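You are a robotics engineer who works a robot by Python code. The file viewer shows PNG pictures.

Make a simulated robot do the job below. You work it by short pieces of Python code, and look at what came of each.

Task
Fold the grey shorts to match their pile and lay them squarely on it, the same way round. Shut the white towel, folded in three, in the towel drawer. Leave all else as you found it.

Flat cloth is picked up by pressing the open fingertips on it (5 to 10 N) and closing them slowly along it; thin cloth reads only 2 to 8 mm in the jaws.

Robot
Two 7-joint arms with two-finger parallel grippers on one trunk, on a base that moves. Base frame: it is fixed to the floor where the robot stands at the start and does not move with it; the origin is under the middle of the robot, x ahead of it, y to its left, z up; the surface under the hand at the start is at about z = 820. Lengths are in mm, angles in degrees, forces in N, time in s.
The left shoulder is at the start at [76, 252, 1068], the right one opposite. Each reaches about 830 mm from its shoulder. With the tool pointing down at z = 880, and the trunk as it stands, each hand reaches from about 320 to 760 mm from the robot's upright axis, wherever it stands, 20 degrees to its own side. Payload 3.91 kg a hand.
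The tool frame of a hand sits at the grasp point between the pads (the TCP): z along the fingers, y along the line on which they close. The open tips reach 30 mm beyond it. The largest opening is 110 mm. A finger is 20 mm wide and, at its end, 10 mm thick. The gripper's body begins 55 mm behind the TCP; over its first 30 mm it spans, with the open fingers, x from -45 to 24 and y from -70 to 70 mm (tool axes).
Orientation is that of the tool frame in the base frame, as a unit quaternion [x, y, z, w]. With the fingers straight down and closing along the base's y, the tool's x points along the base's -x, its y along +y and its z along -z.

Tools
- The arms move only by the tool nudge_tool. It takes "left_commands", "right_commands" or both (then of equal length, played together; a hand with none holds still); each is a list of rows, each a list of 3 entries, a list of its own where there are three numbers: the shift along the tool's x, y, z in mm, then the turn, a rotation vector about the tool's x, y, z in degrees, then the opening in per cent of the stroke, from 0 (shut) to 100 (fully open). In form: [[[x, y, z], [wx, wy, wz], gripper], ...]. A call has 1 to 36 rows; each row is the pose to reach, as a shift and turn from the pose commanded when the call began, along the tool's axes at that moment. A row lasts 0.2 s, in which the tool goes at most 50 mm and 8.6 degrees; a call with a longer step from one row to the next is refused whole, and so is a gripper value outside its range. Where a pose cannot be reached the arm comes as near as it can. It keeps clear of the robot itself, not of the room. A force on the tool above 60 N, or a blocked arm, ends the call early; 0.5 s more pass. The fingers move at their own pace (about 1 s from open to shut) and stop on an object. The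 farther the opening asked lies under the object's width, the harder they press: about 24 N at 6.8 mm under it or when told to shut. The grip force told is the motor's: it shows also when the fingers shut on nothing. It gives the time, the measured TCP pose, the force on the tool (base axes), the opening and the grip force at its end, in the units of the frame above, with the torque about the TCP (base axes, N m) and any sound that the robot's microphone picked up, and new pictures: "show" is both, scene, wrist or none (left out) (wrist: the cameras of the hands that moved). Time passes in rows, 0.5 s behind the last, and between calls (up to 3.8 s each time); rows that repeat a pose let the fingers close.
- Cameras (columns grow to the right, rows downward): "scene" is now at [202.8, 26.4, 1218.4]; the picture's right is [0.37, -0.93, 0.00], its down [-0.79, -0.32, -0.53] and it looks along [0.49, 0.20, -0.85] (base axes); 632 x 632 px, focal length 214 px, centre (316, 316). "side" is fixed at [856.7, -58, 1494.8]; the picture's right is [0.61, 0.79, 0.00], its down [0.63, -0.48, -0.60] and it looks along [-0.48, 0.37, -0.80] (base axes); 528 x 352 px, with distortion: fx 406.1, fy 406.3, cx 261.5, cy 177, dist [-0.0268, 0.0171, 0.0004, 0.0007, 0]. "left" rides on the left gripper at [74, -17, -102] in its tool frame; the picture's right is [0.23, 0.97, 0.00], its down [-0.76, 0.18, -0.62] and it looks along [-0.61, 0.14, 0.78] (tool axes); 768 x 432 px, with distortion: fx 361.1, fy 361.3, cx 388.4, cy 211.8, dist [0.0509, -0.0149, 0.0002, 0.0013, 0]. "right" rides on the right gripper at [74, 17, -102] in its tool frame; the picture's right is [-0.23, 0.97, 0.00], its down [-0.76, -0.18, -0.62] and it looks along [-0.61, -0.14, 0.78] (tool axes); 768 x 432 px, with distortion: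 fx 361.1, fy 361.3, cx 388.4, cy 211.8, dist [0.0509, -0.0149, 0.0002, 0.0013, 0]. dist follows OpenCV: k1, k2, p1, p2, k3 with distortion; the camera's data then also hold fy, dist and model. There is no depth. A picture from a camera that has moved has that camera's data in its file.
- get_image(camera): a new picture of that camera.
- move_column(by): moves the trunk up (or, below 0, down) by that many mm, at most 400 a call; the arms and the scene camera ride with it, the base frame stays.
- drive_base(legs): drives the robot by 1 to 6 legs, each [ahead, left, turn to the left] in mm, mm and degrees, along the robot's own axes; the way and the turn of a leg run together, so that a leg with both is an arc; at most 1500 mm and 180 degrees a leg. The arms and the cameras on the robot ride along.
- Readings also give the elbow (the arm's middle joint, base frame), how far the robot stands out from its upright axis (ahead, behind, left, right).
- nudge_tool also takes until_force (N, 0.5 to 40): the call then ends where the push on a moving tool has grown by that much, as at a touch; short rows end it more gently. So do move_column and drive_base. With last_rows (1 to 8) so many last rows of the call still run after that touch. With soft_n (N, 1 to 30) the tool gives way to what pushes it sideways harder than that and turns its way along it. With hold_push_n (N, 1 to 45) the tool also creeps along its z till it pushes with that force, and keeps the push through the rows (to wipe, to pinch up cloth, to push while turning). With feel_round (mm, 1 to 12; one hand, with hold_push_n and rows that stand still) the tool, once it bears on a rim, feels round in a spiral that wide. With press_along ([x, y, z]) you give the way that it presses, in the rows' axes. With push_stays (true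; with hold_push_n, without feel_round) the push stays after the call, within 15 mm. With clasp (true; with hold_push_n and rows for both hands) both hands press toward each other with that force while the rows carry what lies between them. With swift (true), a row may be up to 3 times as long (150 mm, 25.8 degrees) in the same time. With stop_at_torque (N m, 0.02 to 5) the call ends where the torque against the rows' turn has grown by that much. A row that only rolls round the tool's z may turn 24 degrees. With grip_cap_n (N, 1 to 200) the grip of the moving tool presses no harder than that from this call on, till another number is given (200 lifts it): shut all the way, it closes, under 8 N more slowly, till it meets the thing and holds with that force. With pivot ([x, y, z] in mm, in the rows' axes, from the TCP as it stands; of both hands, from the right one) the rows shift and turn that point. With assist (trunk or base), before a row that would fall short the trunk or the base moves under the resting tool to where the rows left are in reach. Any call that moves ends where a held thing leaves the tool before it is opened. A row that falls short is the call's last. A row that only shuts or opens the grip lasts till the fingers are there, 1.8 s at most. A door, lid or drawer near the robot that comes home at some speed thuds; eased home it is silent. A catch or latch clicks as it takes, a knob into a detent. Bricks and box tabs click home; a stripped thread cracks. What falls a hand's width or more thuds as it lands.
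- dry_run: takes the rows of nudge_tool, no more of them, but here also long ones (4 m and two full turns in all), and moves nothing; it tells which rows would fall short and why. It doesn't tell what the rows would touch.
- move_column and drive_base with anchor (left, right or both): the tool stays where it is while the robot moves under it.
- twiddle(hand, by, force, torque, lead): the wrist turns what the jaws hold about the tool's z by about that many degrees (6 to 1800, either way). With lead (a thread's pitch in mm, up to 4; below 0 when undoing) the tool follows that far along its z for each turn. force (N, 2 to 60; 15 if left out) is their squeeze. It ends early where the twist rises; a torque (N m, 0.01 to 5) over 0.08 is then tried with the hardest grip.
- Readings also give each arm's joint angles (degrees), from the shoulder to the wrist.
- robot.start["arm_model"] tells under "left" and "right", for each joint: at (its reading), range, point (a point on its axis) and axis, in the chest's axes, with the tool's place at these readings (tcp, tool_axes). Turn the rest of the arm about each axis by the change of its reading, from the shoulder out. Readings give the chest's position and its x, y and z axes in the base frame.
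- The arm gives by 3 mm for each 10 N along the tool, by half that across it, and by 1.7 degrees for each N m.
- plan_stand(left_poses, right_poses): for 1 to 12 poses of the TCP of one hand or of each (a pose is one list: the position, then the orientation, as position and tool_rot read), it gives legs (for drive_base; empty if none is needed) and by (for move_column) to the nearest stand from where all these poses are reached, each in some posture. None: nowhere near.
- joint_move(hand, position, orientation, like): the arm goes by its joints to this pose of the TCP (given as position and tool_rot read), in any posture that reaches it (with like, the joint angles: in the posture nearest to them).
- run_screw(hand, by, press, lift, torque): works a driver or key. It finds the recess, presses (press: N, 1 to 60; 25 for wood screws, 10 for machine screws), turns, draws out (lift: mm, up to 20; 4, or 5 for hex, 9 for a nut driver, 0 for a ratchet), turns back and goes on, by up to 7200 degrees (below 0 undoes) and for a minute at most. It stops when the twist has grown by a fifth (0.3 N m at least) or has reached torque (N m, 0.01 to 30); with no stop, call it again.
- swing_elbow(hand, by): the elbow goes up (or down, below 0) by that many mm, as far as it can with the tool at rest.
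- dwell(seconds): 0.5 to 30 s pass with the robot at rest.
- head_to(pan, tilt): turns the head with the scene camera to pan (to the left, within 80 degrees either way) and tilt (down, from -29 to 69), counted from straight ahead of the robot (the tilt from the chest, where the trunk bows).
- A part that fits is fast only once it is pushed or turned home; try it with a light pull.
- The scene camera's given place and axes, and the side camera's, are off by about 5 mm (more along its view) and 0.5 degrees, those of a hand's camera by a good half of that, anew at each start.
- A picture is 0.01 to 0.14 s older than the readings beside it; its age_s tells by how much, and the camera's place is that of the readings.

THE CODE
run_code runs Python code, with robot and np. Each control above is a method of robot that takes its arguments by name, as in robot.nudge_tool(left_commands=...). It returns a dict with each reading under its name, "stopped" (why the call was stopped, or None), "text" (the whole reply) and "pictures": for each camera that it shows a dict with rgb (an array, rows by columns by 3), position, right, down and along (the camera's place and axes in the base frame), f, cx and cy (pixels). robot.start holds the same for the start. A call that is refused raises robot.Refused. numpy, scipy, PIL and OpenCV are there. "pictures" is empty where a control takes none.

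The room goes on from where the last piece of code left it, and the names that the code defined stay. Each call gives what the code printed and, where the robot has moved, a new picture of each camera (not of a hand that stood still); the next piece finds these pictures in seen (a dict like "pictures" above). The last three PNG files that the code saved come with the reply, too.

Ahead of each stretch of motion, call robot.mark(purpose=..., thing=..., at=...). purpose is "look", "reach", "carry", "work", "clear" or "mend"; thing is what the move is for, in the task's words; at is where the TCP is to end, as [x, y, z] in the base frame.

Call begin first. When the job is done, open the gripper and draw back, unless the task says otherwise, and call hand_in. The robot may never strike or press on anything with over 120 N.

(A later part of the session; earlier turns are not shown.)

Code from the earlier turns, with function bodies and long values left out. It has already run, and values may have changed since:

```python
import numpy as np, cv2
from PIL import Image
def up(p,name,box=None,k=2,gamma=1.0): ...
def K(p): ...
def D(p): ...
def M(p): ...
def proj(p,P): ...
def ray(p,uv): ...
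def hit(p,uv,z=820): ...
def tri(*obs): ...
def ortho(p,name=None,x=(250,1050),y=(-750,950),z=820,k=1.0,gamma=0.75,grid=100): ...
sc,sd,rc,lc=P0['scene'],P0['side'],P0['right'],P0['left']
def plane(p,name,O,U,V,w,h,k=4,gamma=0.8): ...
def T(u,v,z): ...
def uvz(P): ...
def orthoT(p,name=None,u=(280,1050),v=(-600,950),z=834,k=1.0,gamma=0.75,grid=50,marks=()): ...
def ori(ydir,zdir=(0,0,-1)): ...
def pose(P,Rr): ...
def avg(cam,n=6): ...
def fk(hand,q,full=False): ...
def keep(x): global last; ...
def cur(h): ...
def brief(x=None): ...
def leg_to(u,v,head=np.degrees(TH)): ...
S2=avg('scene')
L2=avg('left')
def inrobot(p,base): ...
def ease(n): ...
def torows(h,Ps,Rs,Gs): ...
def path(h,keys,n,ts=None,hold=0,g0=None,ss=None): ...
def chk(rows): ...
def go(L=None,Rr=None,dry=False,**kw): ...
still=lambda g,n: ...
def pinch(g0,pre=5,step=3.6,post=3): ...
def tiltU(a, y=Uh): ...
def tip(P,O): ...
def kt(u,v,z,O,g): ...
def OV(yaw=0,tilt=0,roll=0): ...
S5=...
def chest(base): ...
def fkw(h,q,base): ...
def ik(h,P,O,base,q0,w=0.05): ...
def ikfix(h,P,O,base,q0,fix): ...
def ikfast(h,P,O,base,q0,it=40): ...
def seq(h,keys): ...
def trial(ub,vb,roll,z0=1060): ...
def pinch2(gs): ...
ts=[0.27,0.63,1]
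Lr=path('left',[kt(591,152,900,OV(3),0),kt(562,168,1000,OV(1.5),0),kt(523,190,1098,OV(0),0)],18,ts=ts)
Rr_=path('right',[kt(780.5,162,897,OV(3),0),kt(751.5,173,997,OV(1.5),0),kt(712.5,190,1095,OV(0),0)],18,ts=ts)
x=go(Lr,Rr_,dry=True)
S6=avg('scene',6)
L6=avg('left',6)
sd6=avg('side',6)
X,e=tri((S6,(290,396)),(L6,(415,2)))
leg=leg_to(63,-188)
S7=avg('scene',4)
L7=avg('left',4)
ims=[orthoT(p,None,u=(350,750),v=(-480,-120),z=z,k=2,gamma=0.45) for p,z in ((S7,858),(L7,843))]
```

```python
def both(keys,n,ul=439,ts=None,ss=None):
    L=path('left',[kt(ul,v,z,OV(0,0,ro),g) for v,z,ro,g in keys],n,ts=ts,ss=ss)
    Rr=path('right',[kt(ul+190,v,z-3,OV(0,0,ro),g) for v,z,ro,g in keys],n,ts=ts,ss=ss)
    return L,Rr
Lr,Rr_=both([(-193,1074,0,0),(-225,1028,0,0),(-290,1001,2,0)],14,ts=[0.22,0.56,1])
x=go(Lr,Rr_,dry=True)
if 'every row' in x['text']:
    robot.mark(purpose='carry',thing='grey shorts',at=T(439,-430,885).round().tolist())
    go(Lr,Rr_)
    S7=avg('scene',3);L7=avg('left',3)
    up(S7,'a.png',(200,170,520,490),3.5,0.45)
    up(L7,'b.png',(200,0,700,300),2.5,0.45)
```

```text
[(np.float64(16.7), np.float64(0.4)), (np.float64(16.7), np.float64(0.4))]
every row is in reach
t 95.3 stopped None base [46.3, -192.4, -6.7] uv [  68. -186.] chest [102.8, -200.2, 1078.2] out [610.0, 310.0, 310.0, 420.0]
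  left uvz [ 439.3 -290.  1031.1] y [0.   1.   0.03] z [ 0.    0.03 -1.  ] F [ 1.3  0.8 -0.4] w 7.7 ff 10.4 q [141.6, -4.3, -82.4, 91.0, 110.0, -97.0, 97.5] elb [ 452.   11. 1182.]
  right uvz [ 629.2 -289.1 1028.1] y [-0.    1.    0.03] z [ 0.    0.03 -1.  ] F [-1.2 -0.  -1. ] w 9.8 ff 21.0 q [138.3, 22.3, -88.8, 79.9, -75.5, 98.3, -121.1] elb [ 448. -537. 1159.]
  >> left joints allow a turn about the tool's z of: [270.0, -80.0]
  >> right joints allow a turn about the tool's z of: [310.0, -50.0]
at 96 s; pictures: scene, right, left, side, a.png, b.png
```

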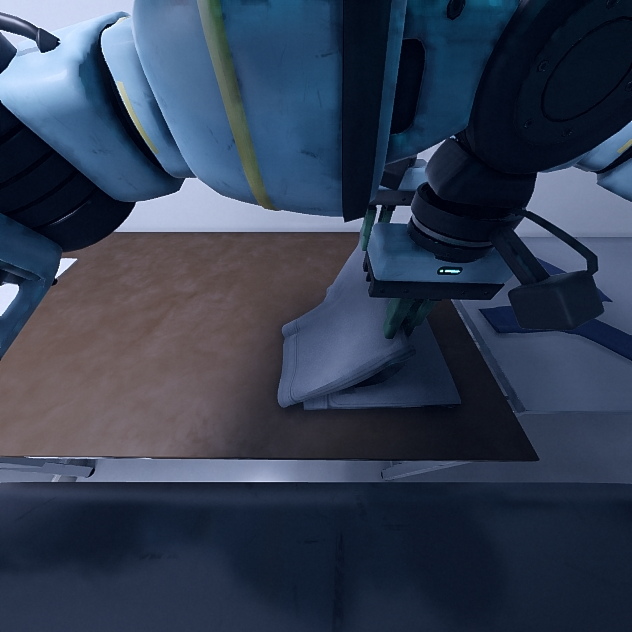

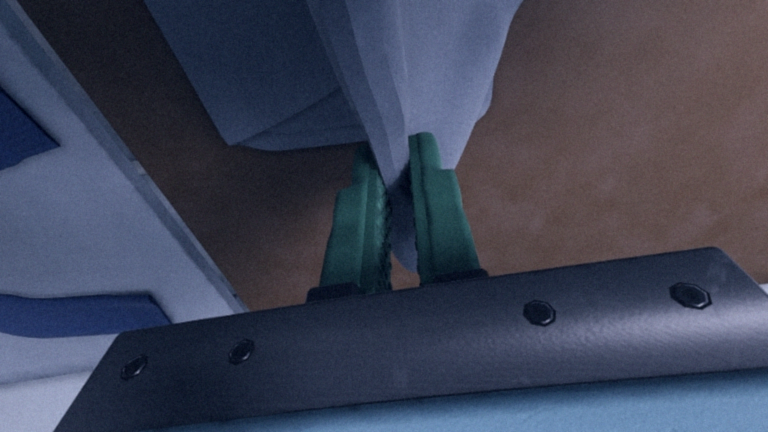

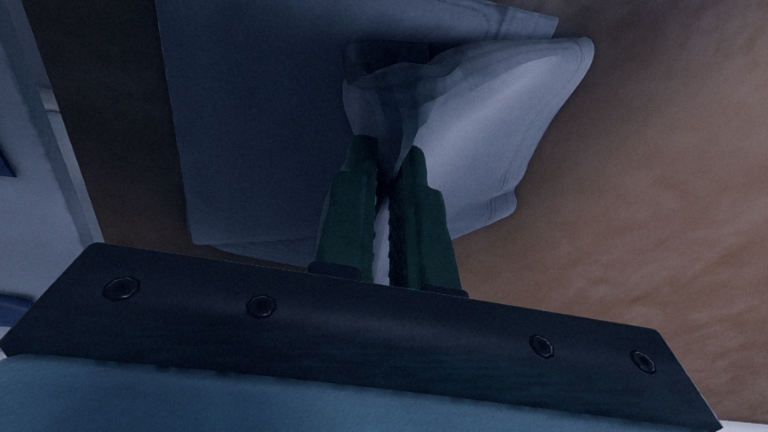

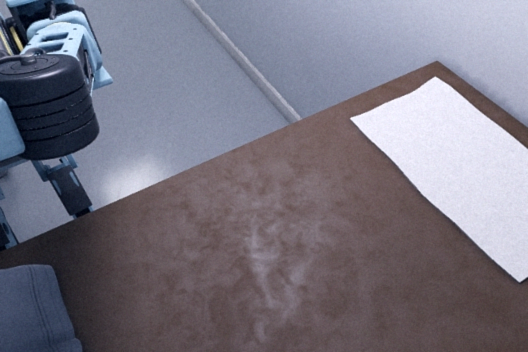

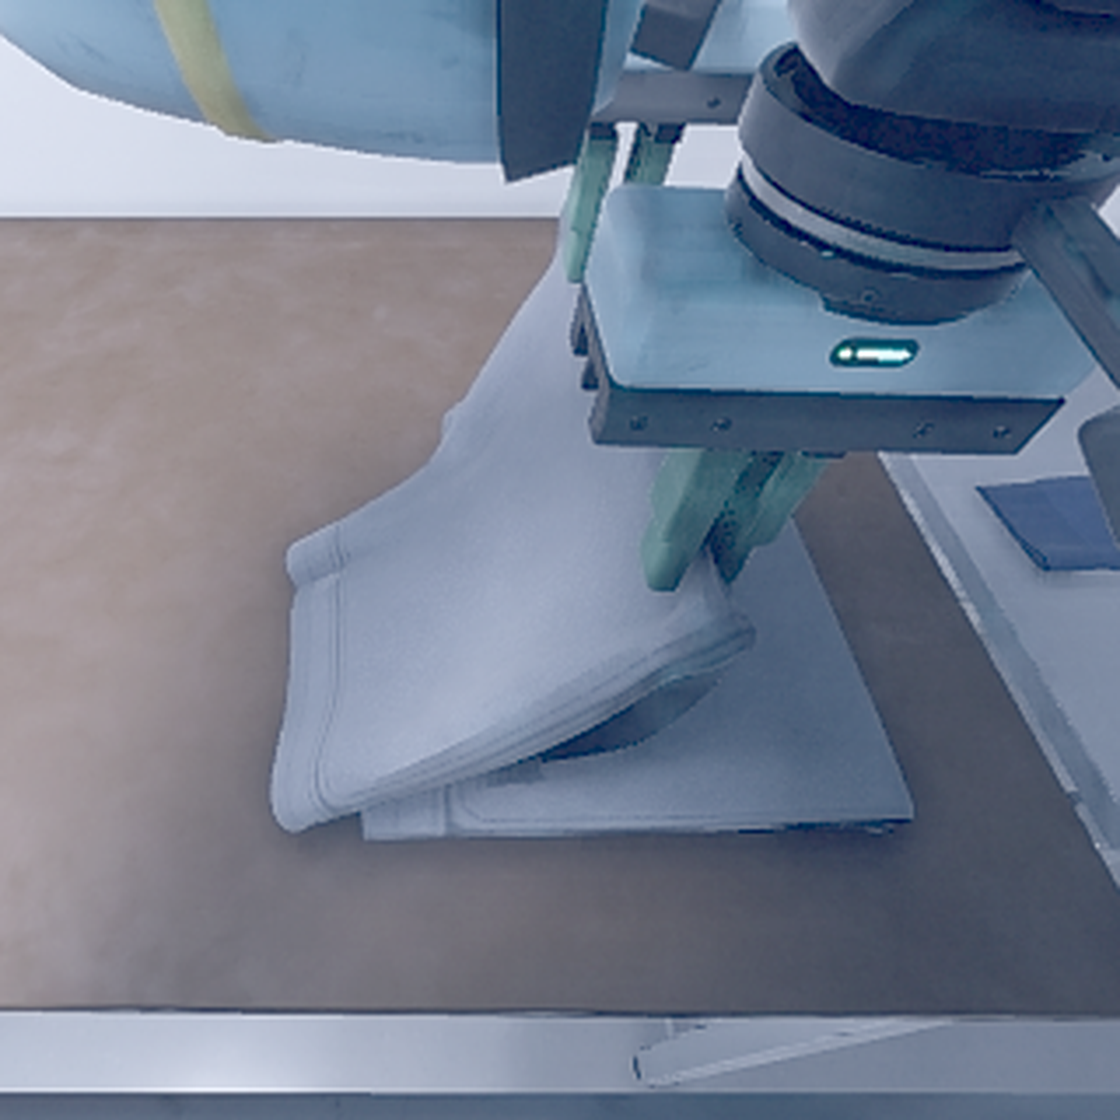

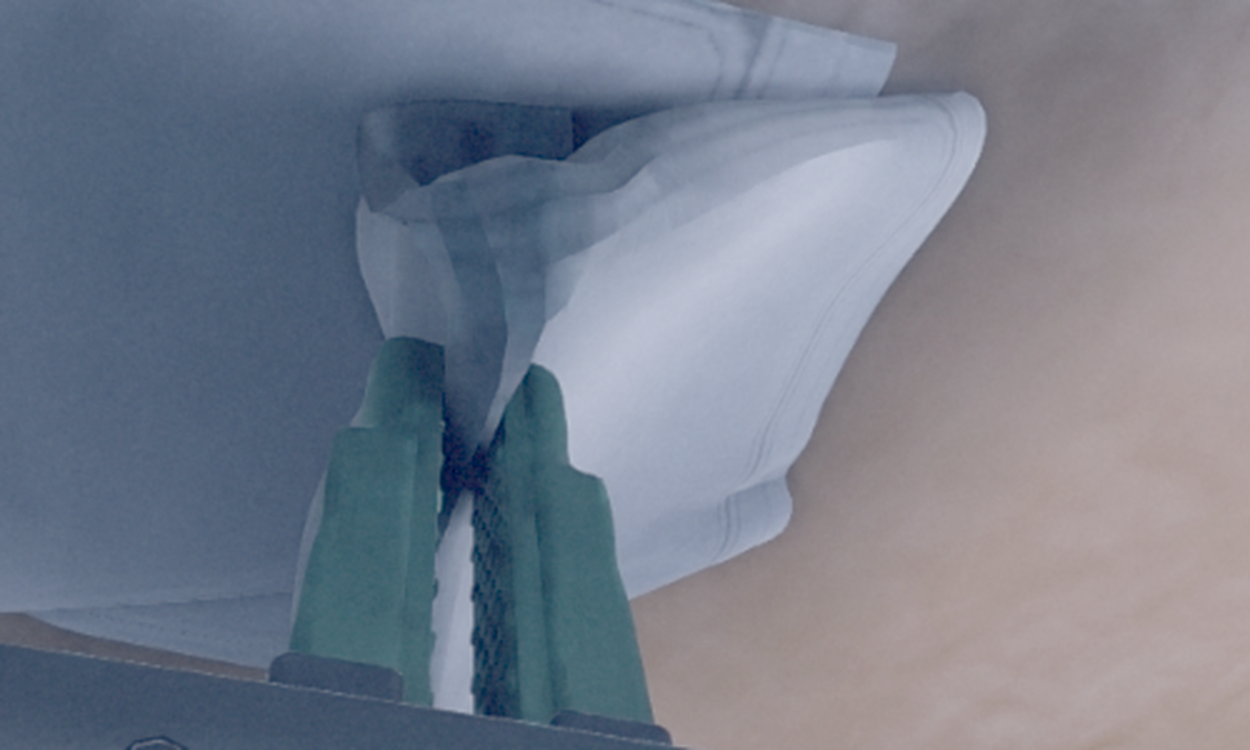

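```python
leg=leg_to(85,-365); print(leg)
keep(robot.drive_base(legs=[leg],anchor='both')); brief()
Lr,Rr_=both([(-345,962,10,0),(-388,912,19,0),(-410,872,24,0)],14,ul=438,ts=[0.38,0.75,1])
x=go(Lr,Rr_,dry=True)
```

```text
[16.6, -179.3, 0.0]
t 102.6 stopped stopped in leg 1: the robot was blocked (the scanner: something stands in the base's way); the commanded pose is now the measured one base [40.7, -359.1, -6.6] uv [  82. -352.] chest [98.6, -368.7, 1078.4] out [600.0, 310.0, 420.0, 310.0]
  left uvz [ 439.8 -292.1 1031.1] y [0.   1.   0.03] z [ 0.    0.03 -1.  ] F [ 0.8  0.5 -0.7] w 7.7 ff 10.0 q [139.7, 24.0, -78.9, 119.4, 113.5, -99.2, 98.6] elb [ 458.    5. 1170.]
  right uvz [ 629.3 -292.5 1028.1] y [-0.    1.    0.04] z [ 0.    0.04 -1.  ] F [-0.8 -0.1 -0.9] w 9.8 ff 21.3 q [138.7, -2.7, -88.4, 60.9, -74.8, 96.7, -115.0] elb [ 475. -562. 1164.]
  >> stops so far: 1
  >> stopped in leg 1: the robot was blocked (the scanner: something stands in the base's way); the commanded pose is now the measured one
[(np.float64(18.2), np.float64(2.3)), (np.float64(18.2), np.float64(2.3))]
every row is in reach
at 103 s; pictures: scene, right, side
```

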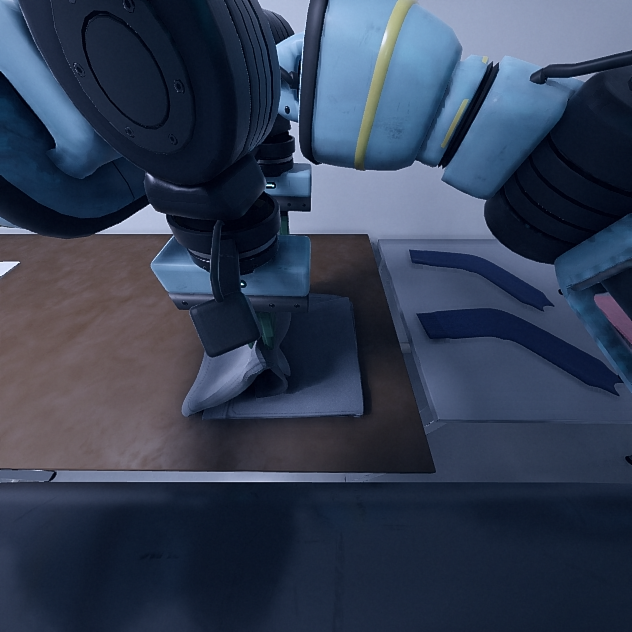

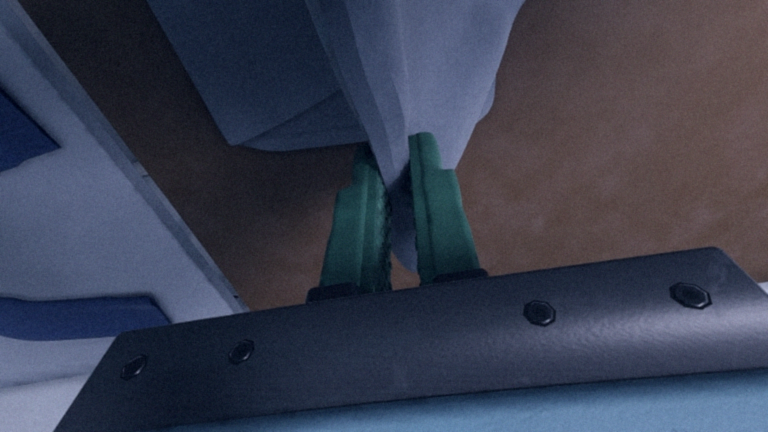

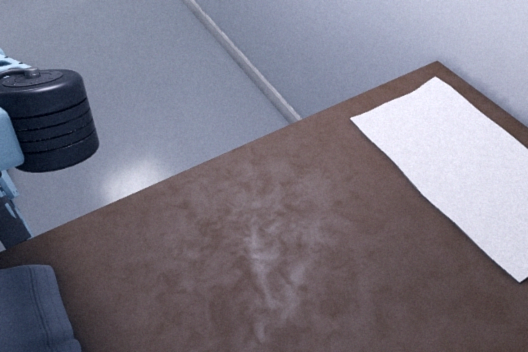

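```python
robot.mark(purpose='carry',thing='grey shorts',at=T(438,-422,899).round().tolist())
go(Lr,Rr_)
S8=avg('scene',3);L8=avg('left',3);R8=avg('right',3);sd8=avg('side',3)
up(S8,'a.png',(150,230,450,470),4,0.45)
ims=[orthoT(p,None,u=(350,750),v=(-480,-120),z=z,k=2,gamma=0.45) for p,z in ((S8,864),(sd8,852))]
Image.fromarray(np.hstack(ims)).save('b.png')
ims=[orthoT(p,None,u=(350,750),v=(-480,-120),z=z,k=2,gamma=0.45) for p,z in ((L8,848),(R8,845))]
Image.fromarray(np.hstack(ims)).save('c.png')
```

```text
t 106.0 stopped None base [40.7, -359.1, -6.6] uv [  82. -352.] chest [98.3, -368.5, 1078.8] out [600.0, 310.0, 320.0, 470.0]
  left uvz [ 437.9 -422.   900.8] y [-0.    0.91  0.41] z [-0.    0.41 -0.91] F [1.3 0.4 1.3] w 7.5 ff 10.2 q [133.3, -11.3, -98.5, 92.5, 106.2, -102.4, 102.1] elb [ 473. -197. 1127.]
  right uvz [ 627.5 -422.3  897.5] y [-0.    0.91  0.41] z [ 0.    0.41 -0.91] F [-0.6  0.5 -0.6] w 9.8 ff 20.6 q [119.7, 31.7, -86.5, 93.7, -80.1, 71.2, -119.8] elb [ 457. -757. 1059.]
  >> left joints allow a turn about the tool's z of: [270.0, 0.0]
  >> right joints allow a turn about the tool's z of: [320.0, -50.0]
  >> stops so far: 1
at 106 s; pictures: scene, right, left, side, a.png, b.png, c.png
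```

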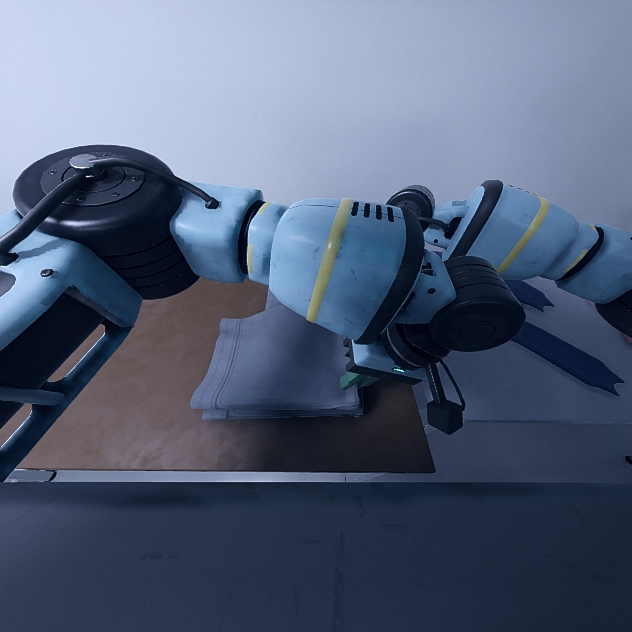

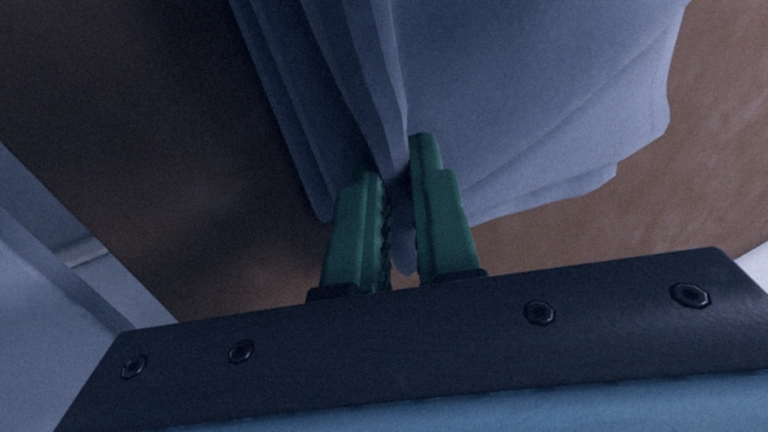

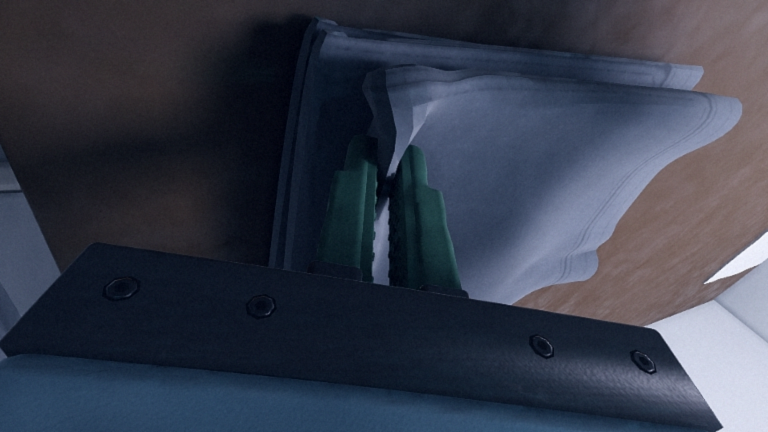

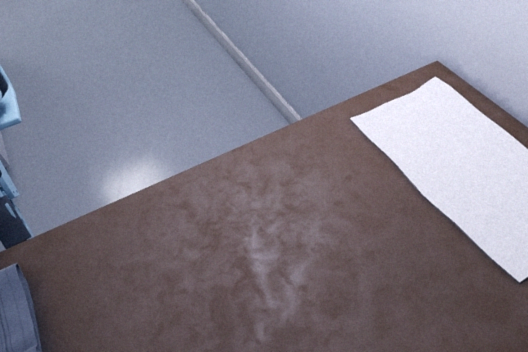

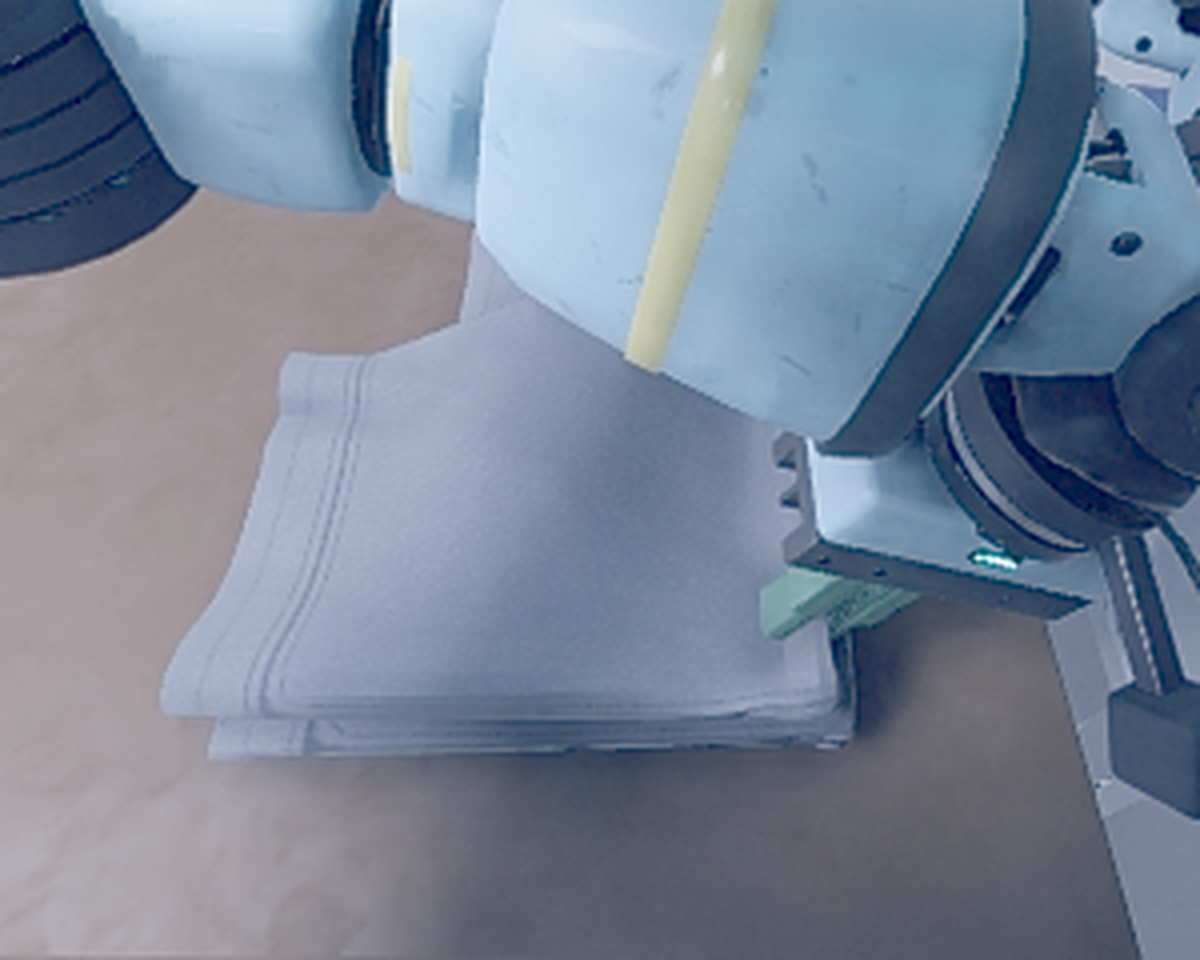

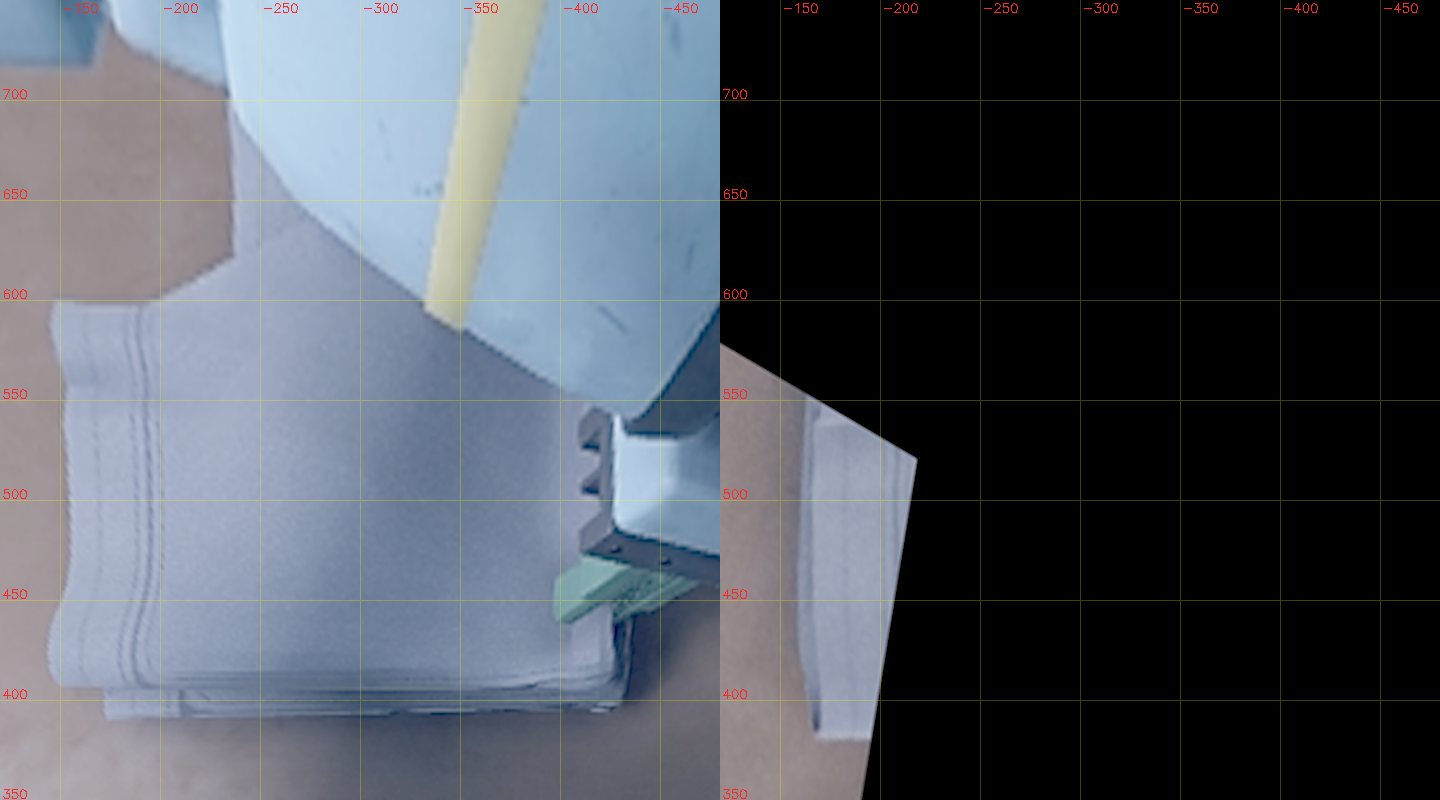

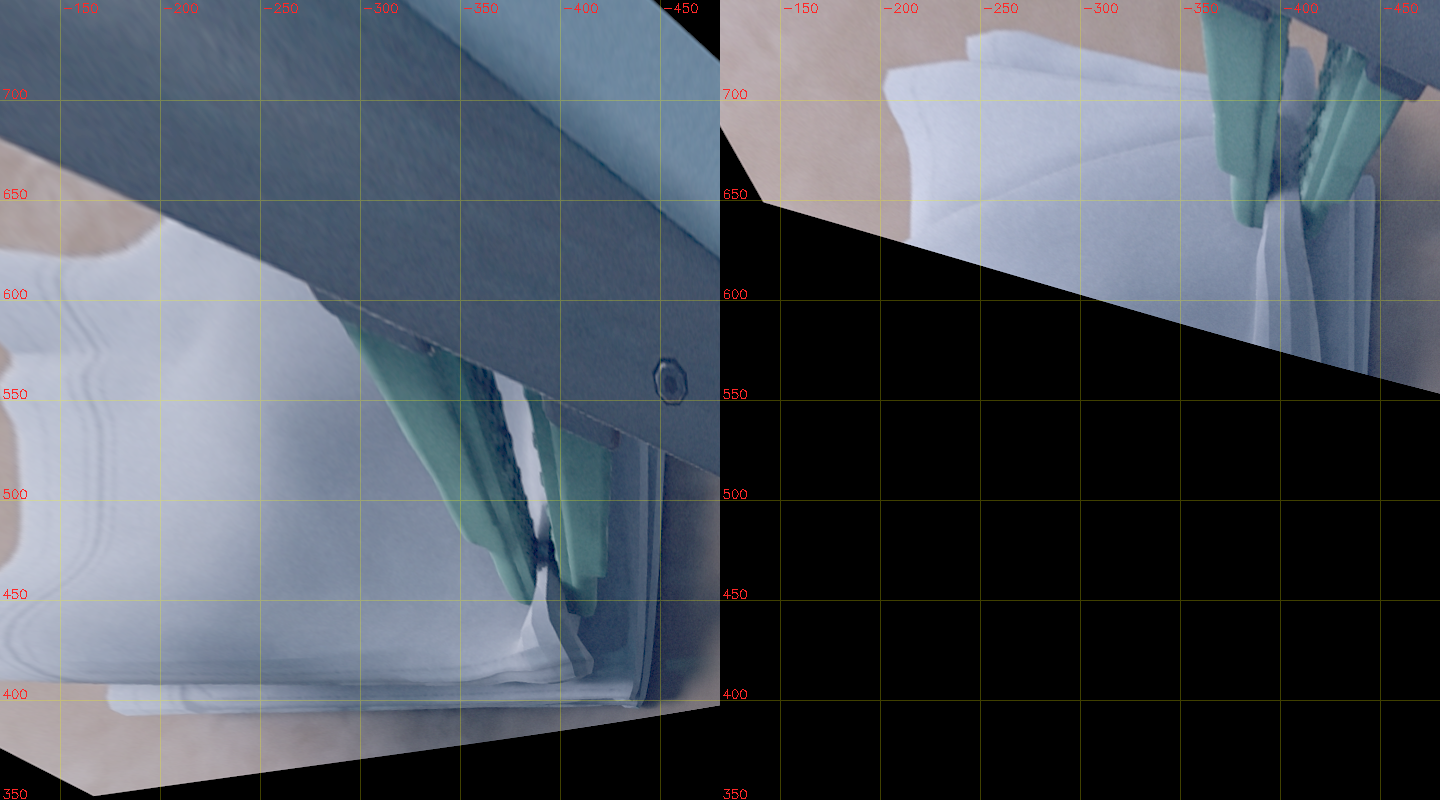

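```python
Lr,Rr_=both([(-417,877,21,26),(-440,884,12,30),(-460,900,4,30),(-445,975,0,30)],15,ul=438,ts=[0.24,0.48,0.68,1])
x=go(Lr,Rr_,dry=True)
if 'every row' in x['text']:
    robot.mark(purpose='clear',thing='grey shorts',at=T(438,-445,1005).round().tolist())
    go(Lr,Rr_)
    S8=avg('scene',3);L8=avg('left',3);R8=avg('right',3)
    up(S8,'a.png',(150,230,450,470),4,0.45)
    ims=[orthoT(p,None,u=(350,750),v=(-480,-120),z=z,k=2,gamma=0.45) for p,z in ((S8,868),(L8,855))]
    Image.fromarray(np.hstack(ims)).save('b.png')
```

```text
[(np.float64(20.8), np.float64(3.6)), (np.float64(20.8), np.float64(3.6))]
every row is in reach
t 109.4 stopped None base [40.7, -359.1, -6.6] uv [  82. -352.] chest [98.6, -368.6, 1077.9] out [600.0, 310.0, 310.0, 410.0]
  left uvz [ 437.2 -444.8 1003.7] y [0. 1. 0.] z [ 0.  0. -1.] F [-0.5  0.5  0.3] w 32.2 ff 0.0 q [137.1, -1.6, -81.7, 99.6, 106.2, -95.2, 102.9] elb [ 477. -141. 1158.]
  right uvz [ 628.3 -444.7 1001.5] y [ 0.  1. -0.] z [ 0. -0. -1.] F [ 0.  -0.3 -0.1] w 32.2 ff 0.0 q [136.8, 22.0, -90.1, 84.9, -76.7, 96.7, -116.2] elb [ 466. -704. 1149.]
  >> left joints allow a turn about the tool's z of: [270.0, -80.0]
  >> right joints allow a turn about the tool's z of: [310.0, -50.0]
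  >> stops so far: 1
at 109 s; pictures: scene, right, left, side, a.png, b.png
```

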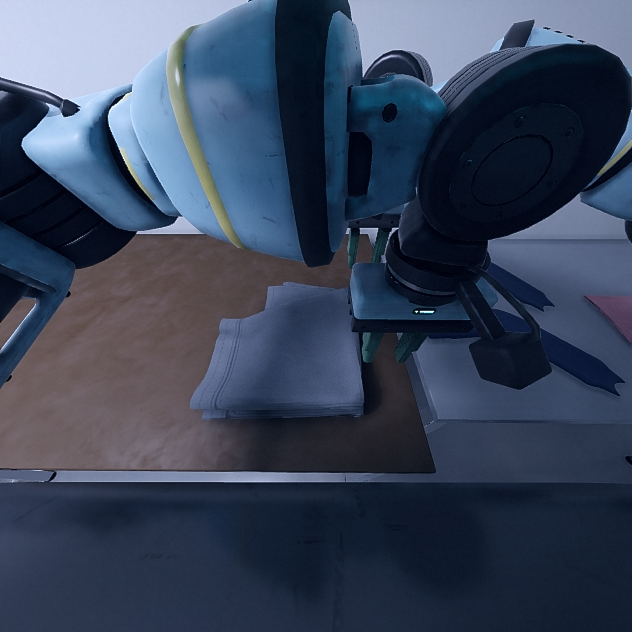

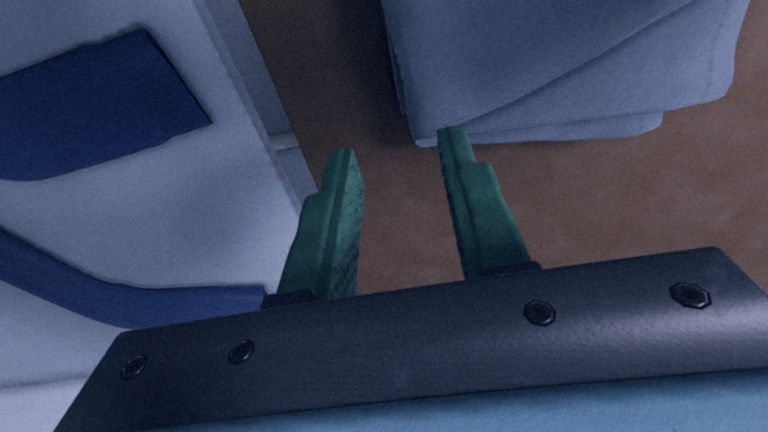

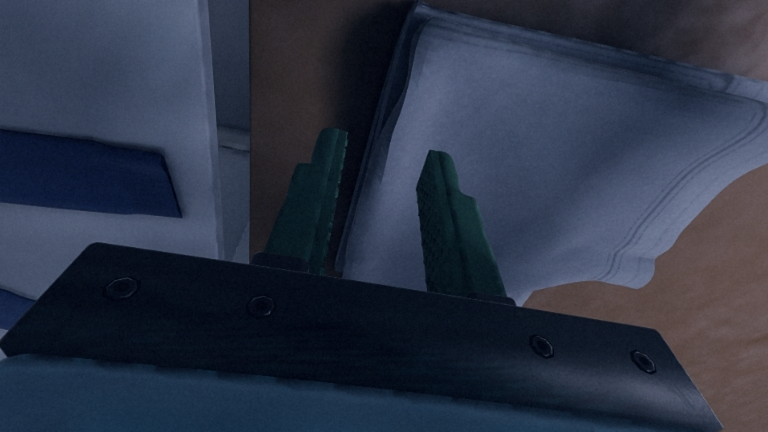

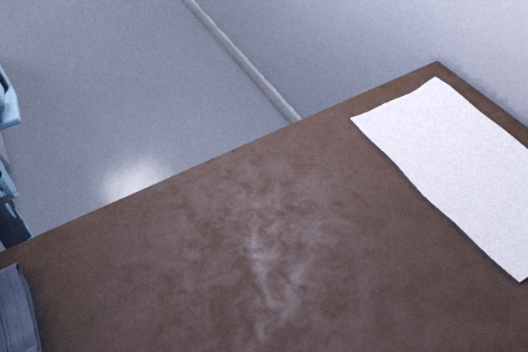

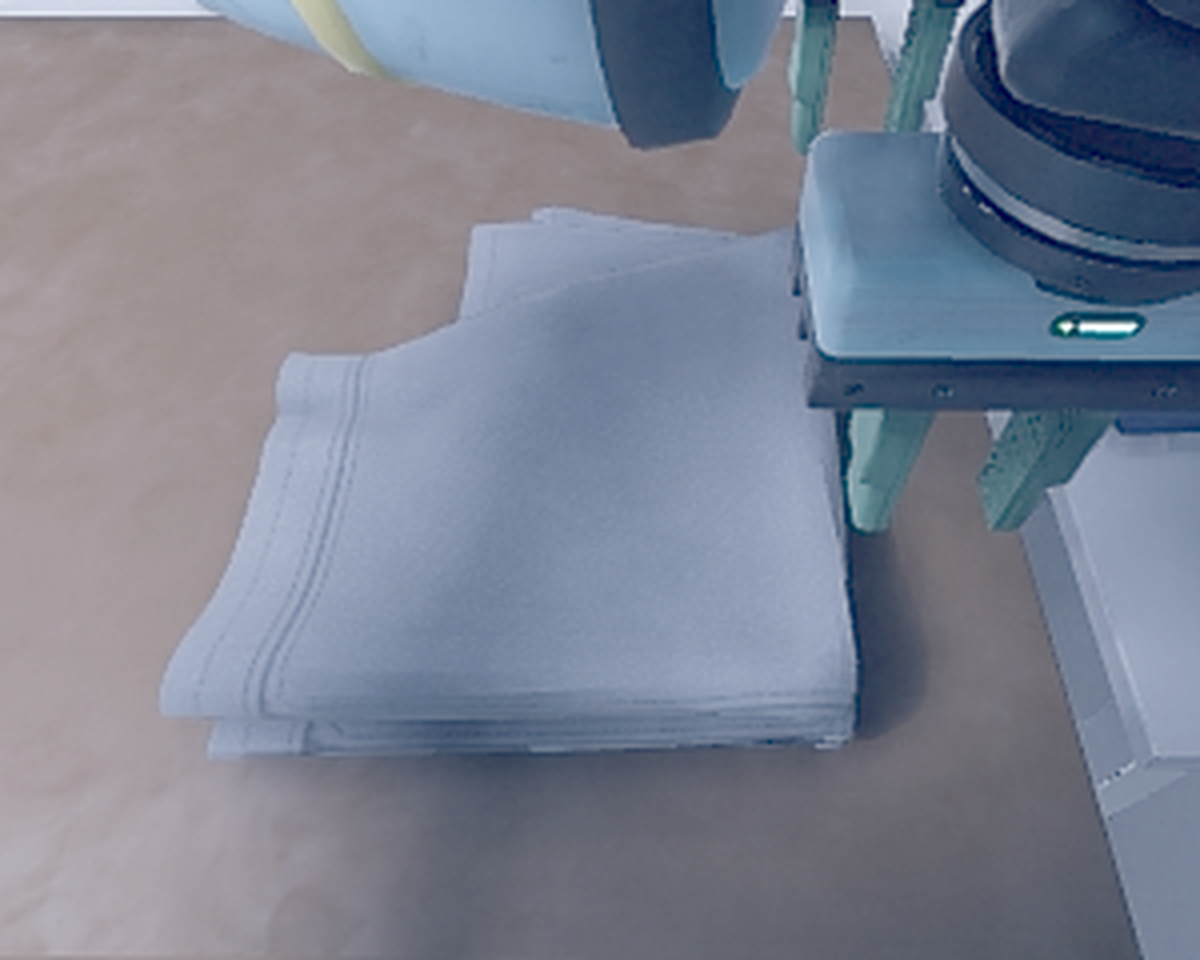

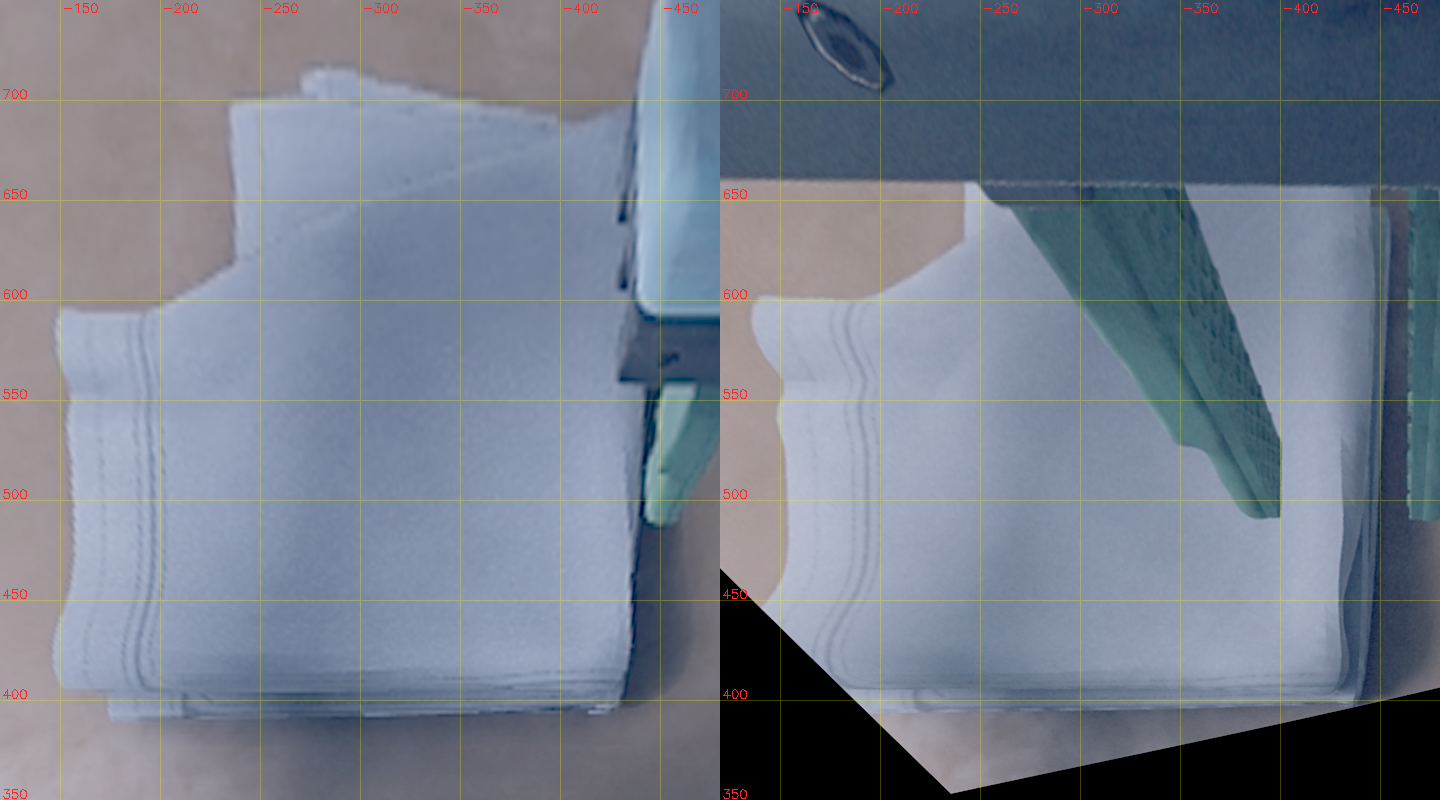

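```python
def fixS(p,dz=-12):  # the scene camera reads about 12 mm high
    q=dict(p); q['position']=p['position']+np.array([0,0,dz]); return q
a_,b_=fixS(sc),fixS(S2)
dp={'panel_TL':[(a_,(111,258.6)),(b_,(10.5,395)),(lc,(705.8,130.5)),(L2,(635,66))],
'panel_TR':[(a_,(218.4,315.6)),(b_,(209,396))],
'panel_BR':[(a_,(231.6,332.8)),(b_,(223,409.5))],
'postL':[(a_,(163.4,292.4)),(b_,(113.5,403)),(lc,(550,56)),(L2,(452,6))],
'postR':[(a_,(203.6,314.4)),(b_,(183.5,403))],
'barL':[(a_,(153,300.4)),(b_,(104,422)),(lc,(570.5,17.5))],
'barR':[(a_,(192.4,323.4)),(b_,(175,422))],
'table_NL':[(a_,(80,233.5)),(lc,(768,166)),(L2,(735,104)),(sd,(437,61))],
'towel_nr':[(a_,(177.2,258.7)),(b_,(129.5,357)),(sd,(350,118)),(lc,(486,126)),(L2,(371,85.5))],
'towel_nl':[(a_,(107,227.5)),(sd,(435,76.3)),(lc,(712,200.5)),(L2,(645,142))],
'towel_fr':[(a_,(277,179)),(b_,(201.5,238.5)),(sd,(520,282))]}
for k,o in dp.items():
    X,e=tri(*o); print(k,uvz(X).round(1),np.round(e,1))
orthoT(sd8,'a.png',u=(300,950),v=(450,950),z=825,k=1.8)
orthoT(L2,'b.png',u=(300,950),v=(450,950),z=825,k=1.8)
orthoT(fixS(S5),'c.png',u=(300,950),v=(450,950),z=825,k=1.8)
```

```text
panel_TL [337.3 839.4 745. ] [5.3 0.7 5.3 3.4]
panel_TR [328.  394.8 760.1] [0.2 0.2]
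panel_BR [331.2 400.3 657.1] [0.6 0.6]
postL [329.  630.9 712.4] [3.1 1.2 2.8 1.5]
postR [327.3 471.2 712.1] [1.6 1.6]
barL [290.5 629.6 712.6] [1.2 1.5 0.4]
barR [289.  473.6 714.3] [0.8 0.8]
table_NL [336.3 883.5 822.2] [ 6.  16.3  7.1 13.2]
towel_nr [387.6 555.  828.7] [4.1 5.5 7.7 3.4 1.9]
towel_nl [384.3 826.7 834.5] [9.3 7.9 4.3 1.9]
towel_fr [849.  566.2 821.6] [4.  2.8 6.4]
at 109 s; pictures: a.png, b.png, c.png
```

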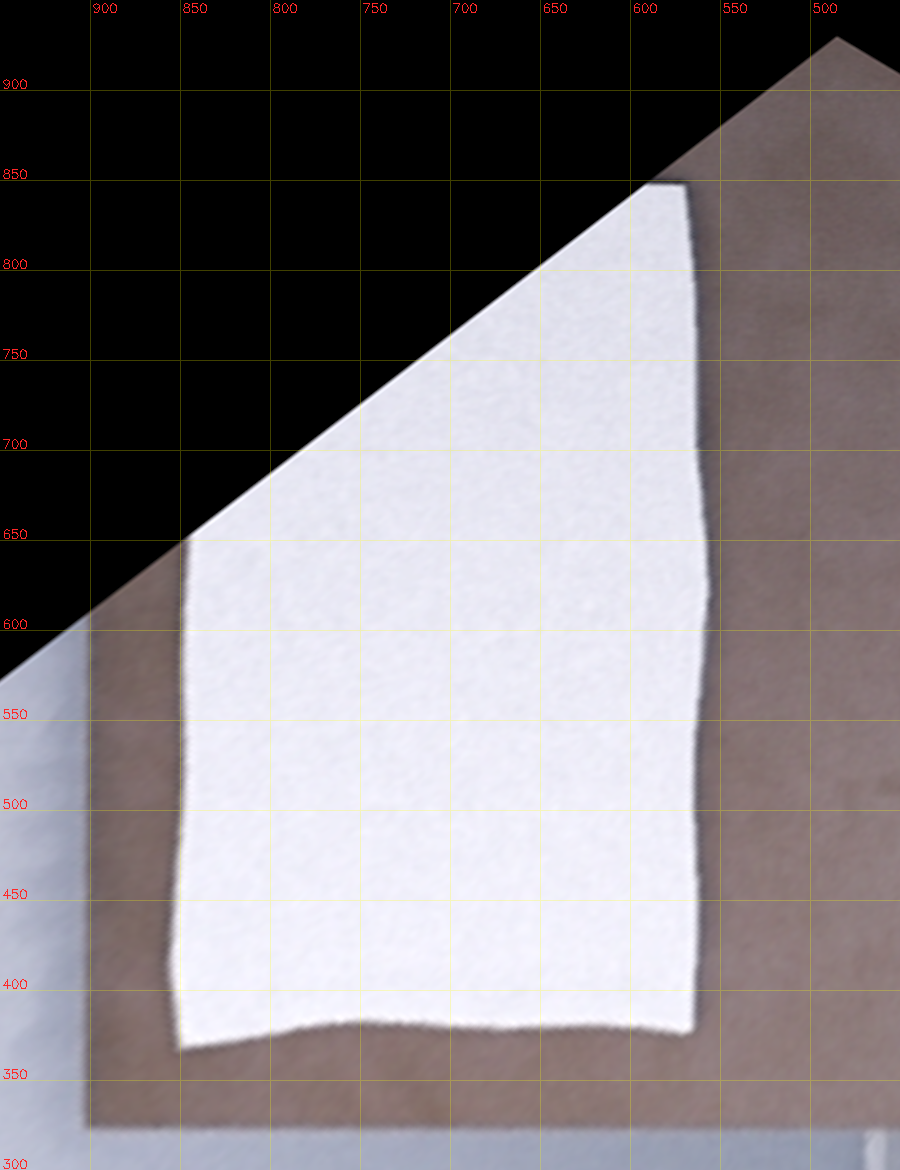

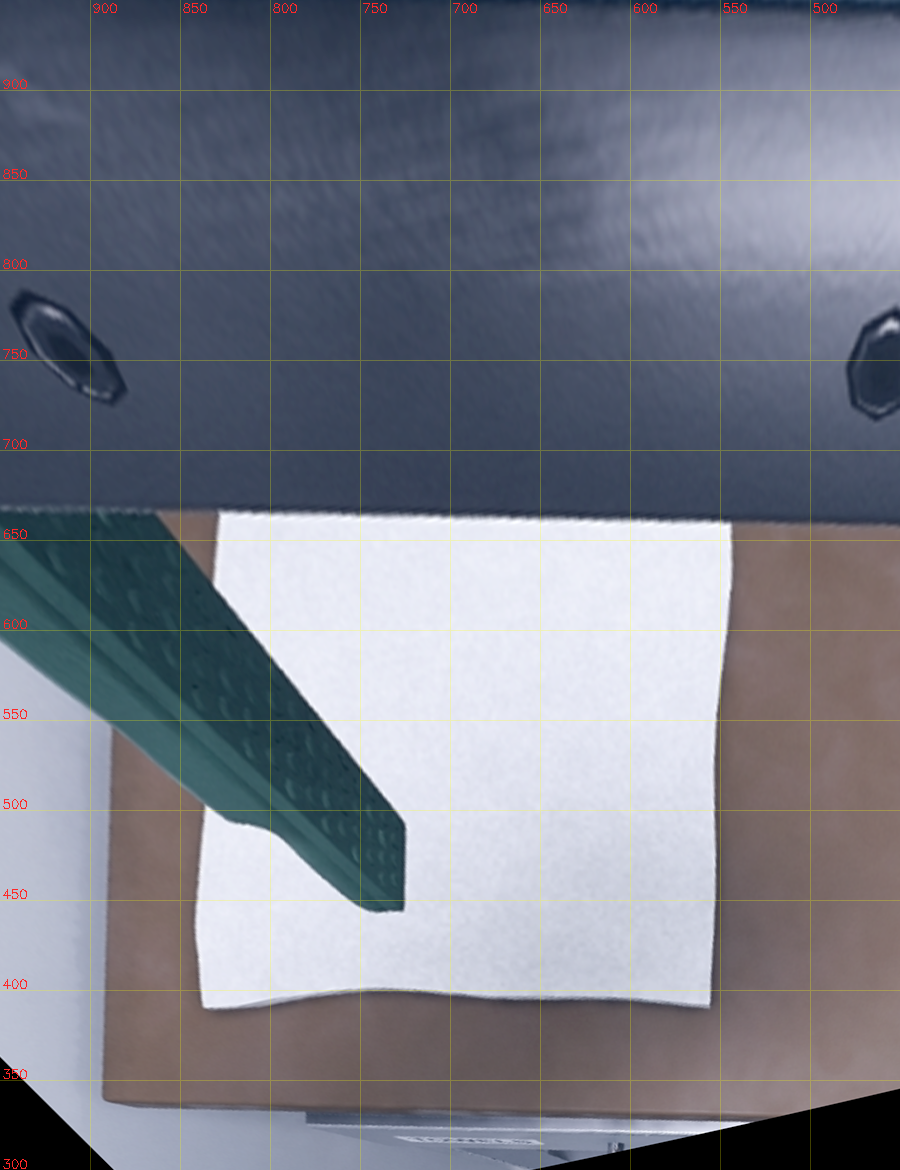

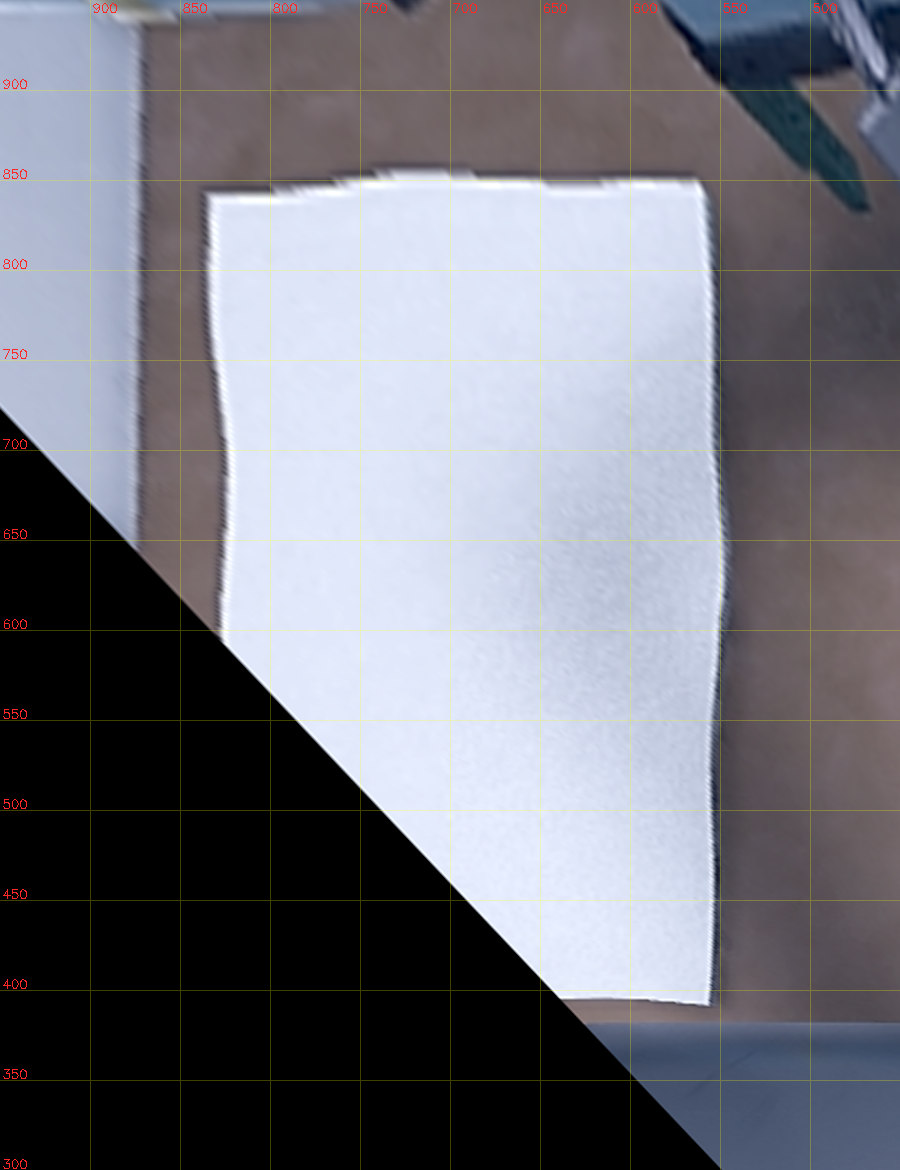

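```python
leg=leg_to(150,375); print(leg)
robot.mark(purpose='reach',thing='white towel',at=T(620,585,860).round().tolist())
keep(robot.drive_base(legs=[leg])); brief()
S9=avg('scene',4); sd9=avg('side',4)
up(sd9,'a.png',(150,0,528,200),4,0.8)
up(S2,'b.png',(100,410,220,490),10,0.6)
```

```text
[68.3, 726.8, -0.1]
t 116.3 stopped None base [199.5, 356.6, -7.7] uv [157. 377.] chest [255.8, 345.8, 1077.7] out [600.0, 310.0, 310.0, 410.0]
  left uvz [ 508.8  279.1 1003.2] y [0.02 1.   0.  ] z [ 0.  0. -1.] F [-0.3  0.5  0.4] w 32.2 ff 0.0 q [137.1, -1.6, -81.7, 99.6, 106.2, -95.2, 102.9] elb [ 553.  582. 1158.]
  right uvz [ 699.9  276.9 1000.9] y [ 0.02  1.   -0.  ] z [ 0. -0. -1.] F [0.1 0.  0. ] w 32.2 ff 0.1 q [136.8, 22.1, -90.1, 85.0, -76.8, 96.7, -116.2] elb [ 534.   19. 1149.]
  >> stops so far: 1
at 116 s; pictures: scene, right, left, side, a.png, b.png
```

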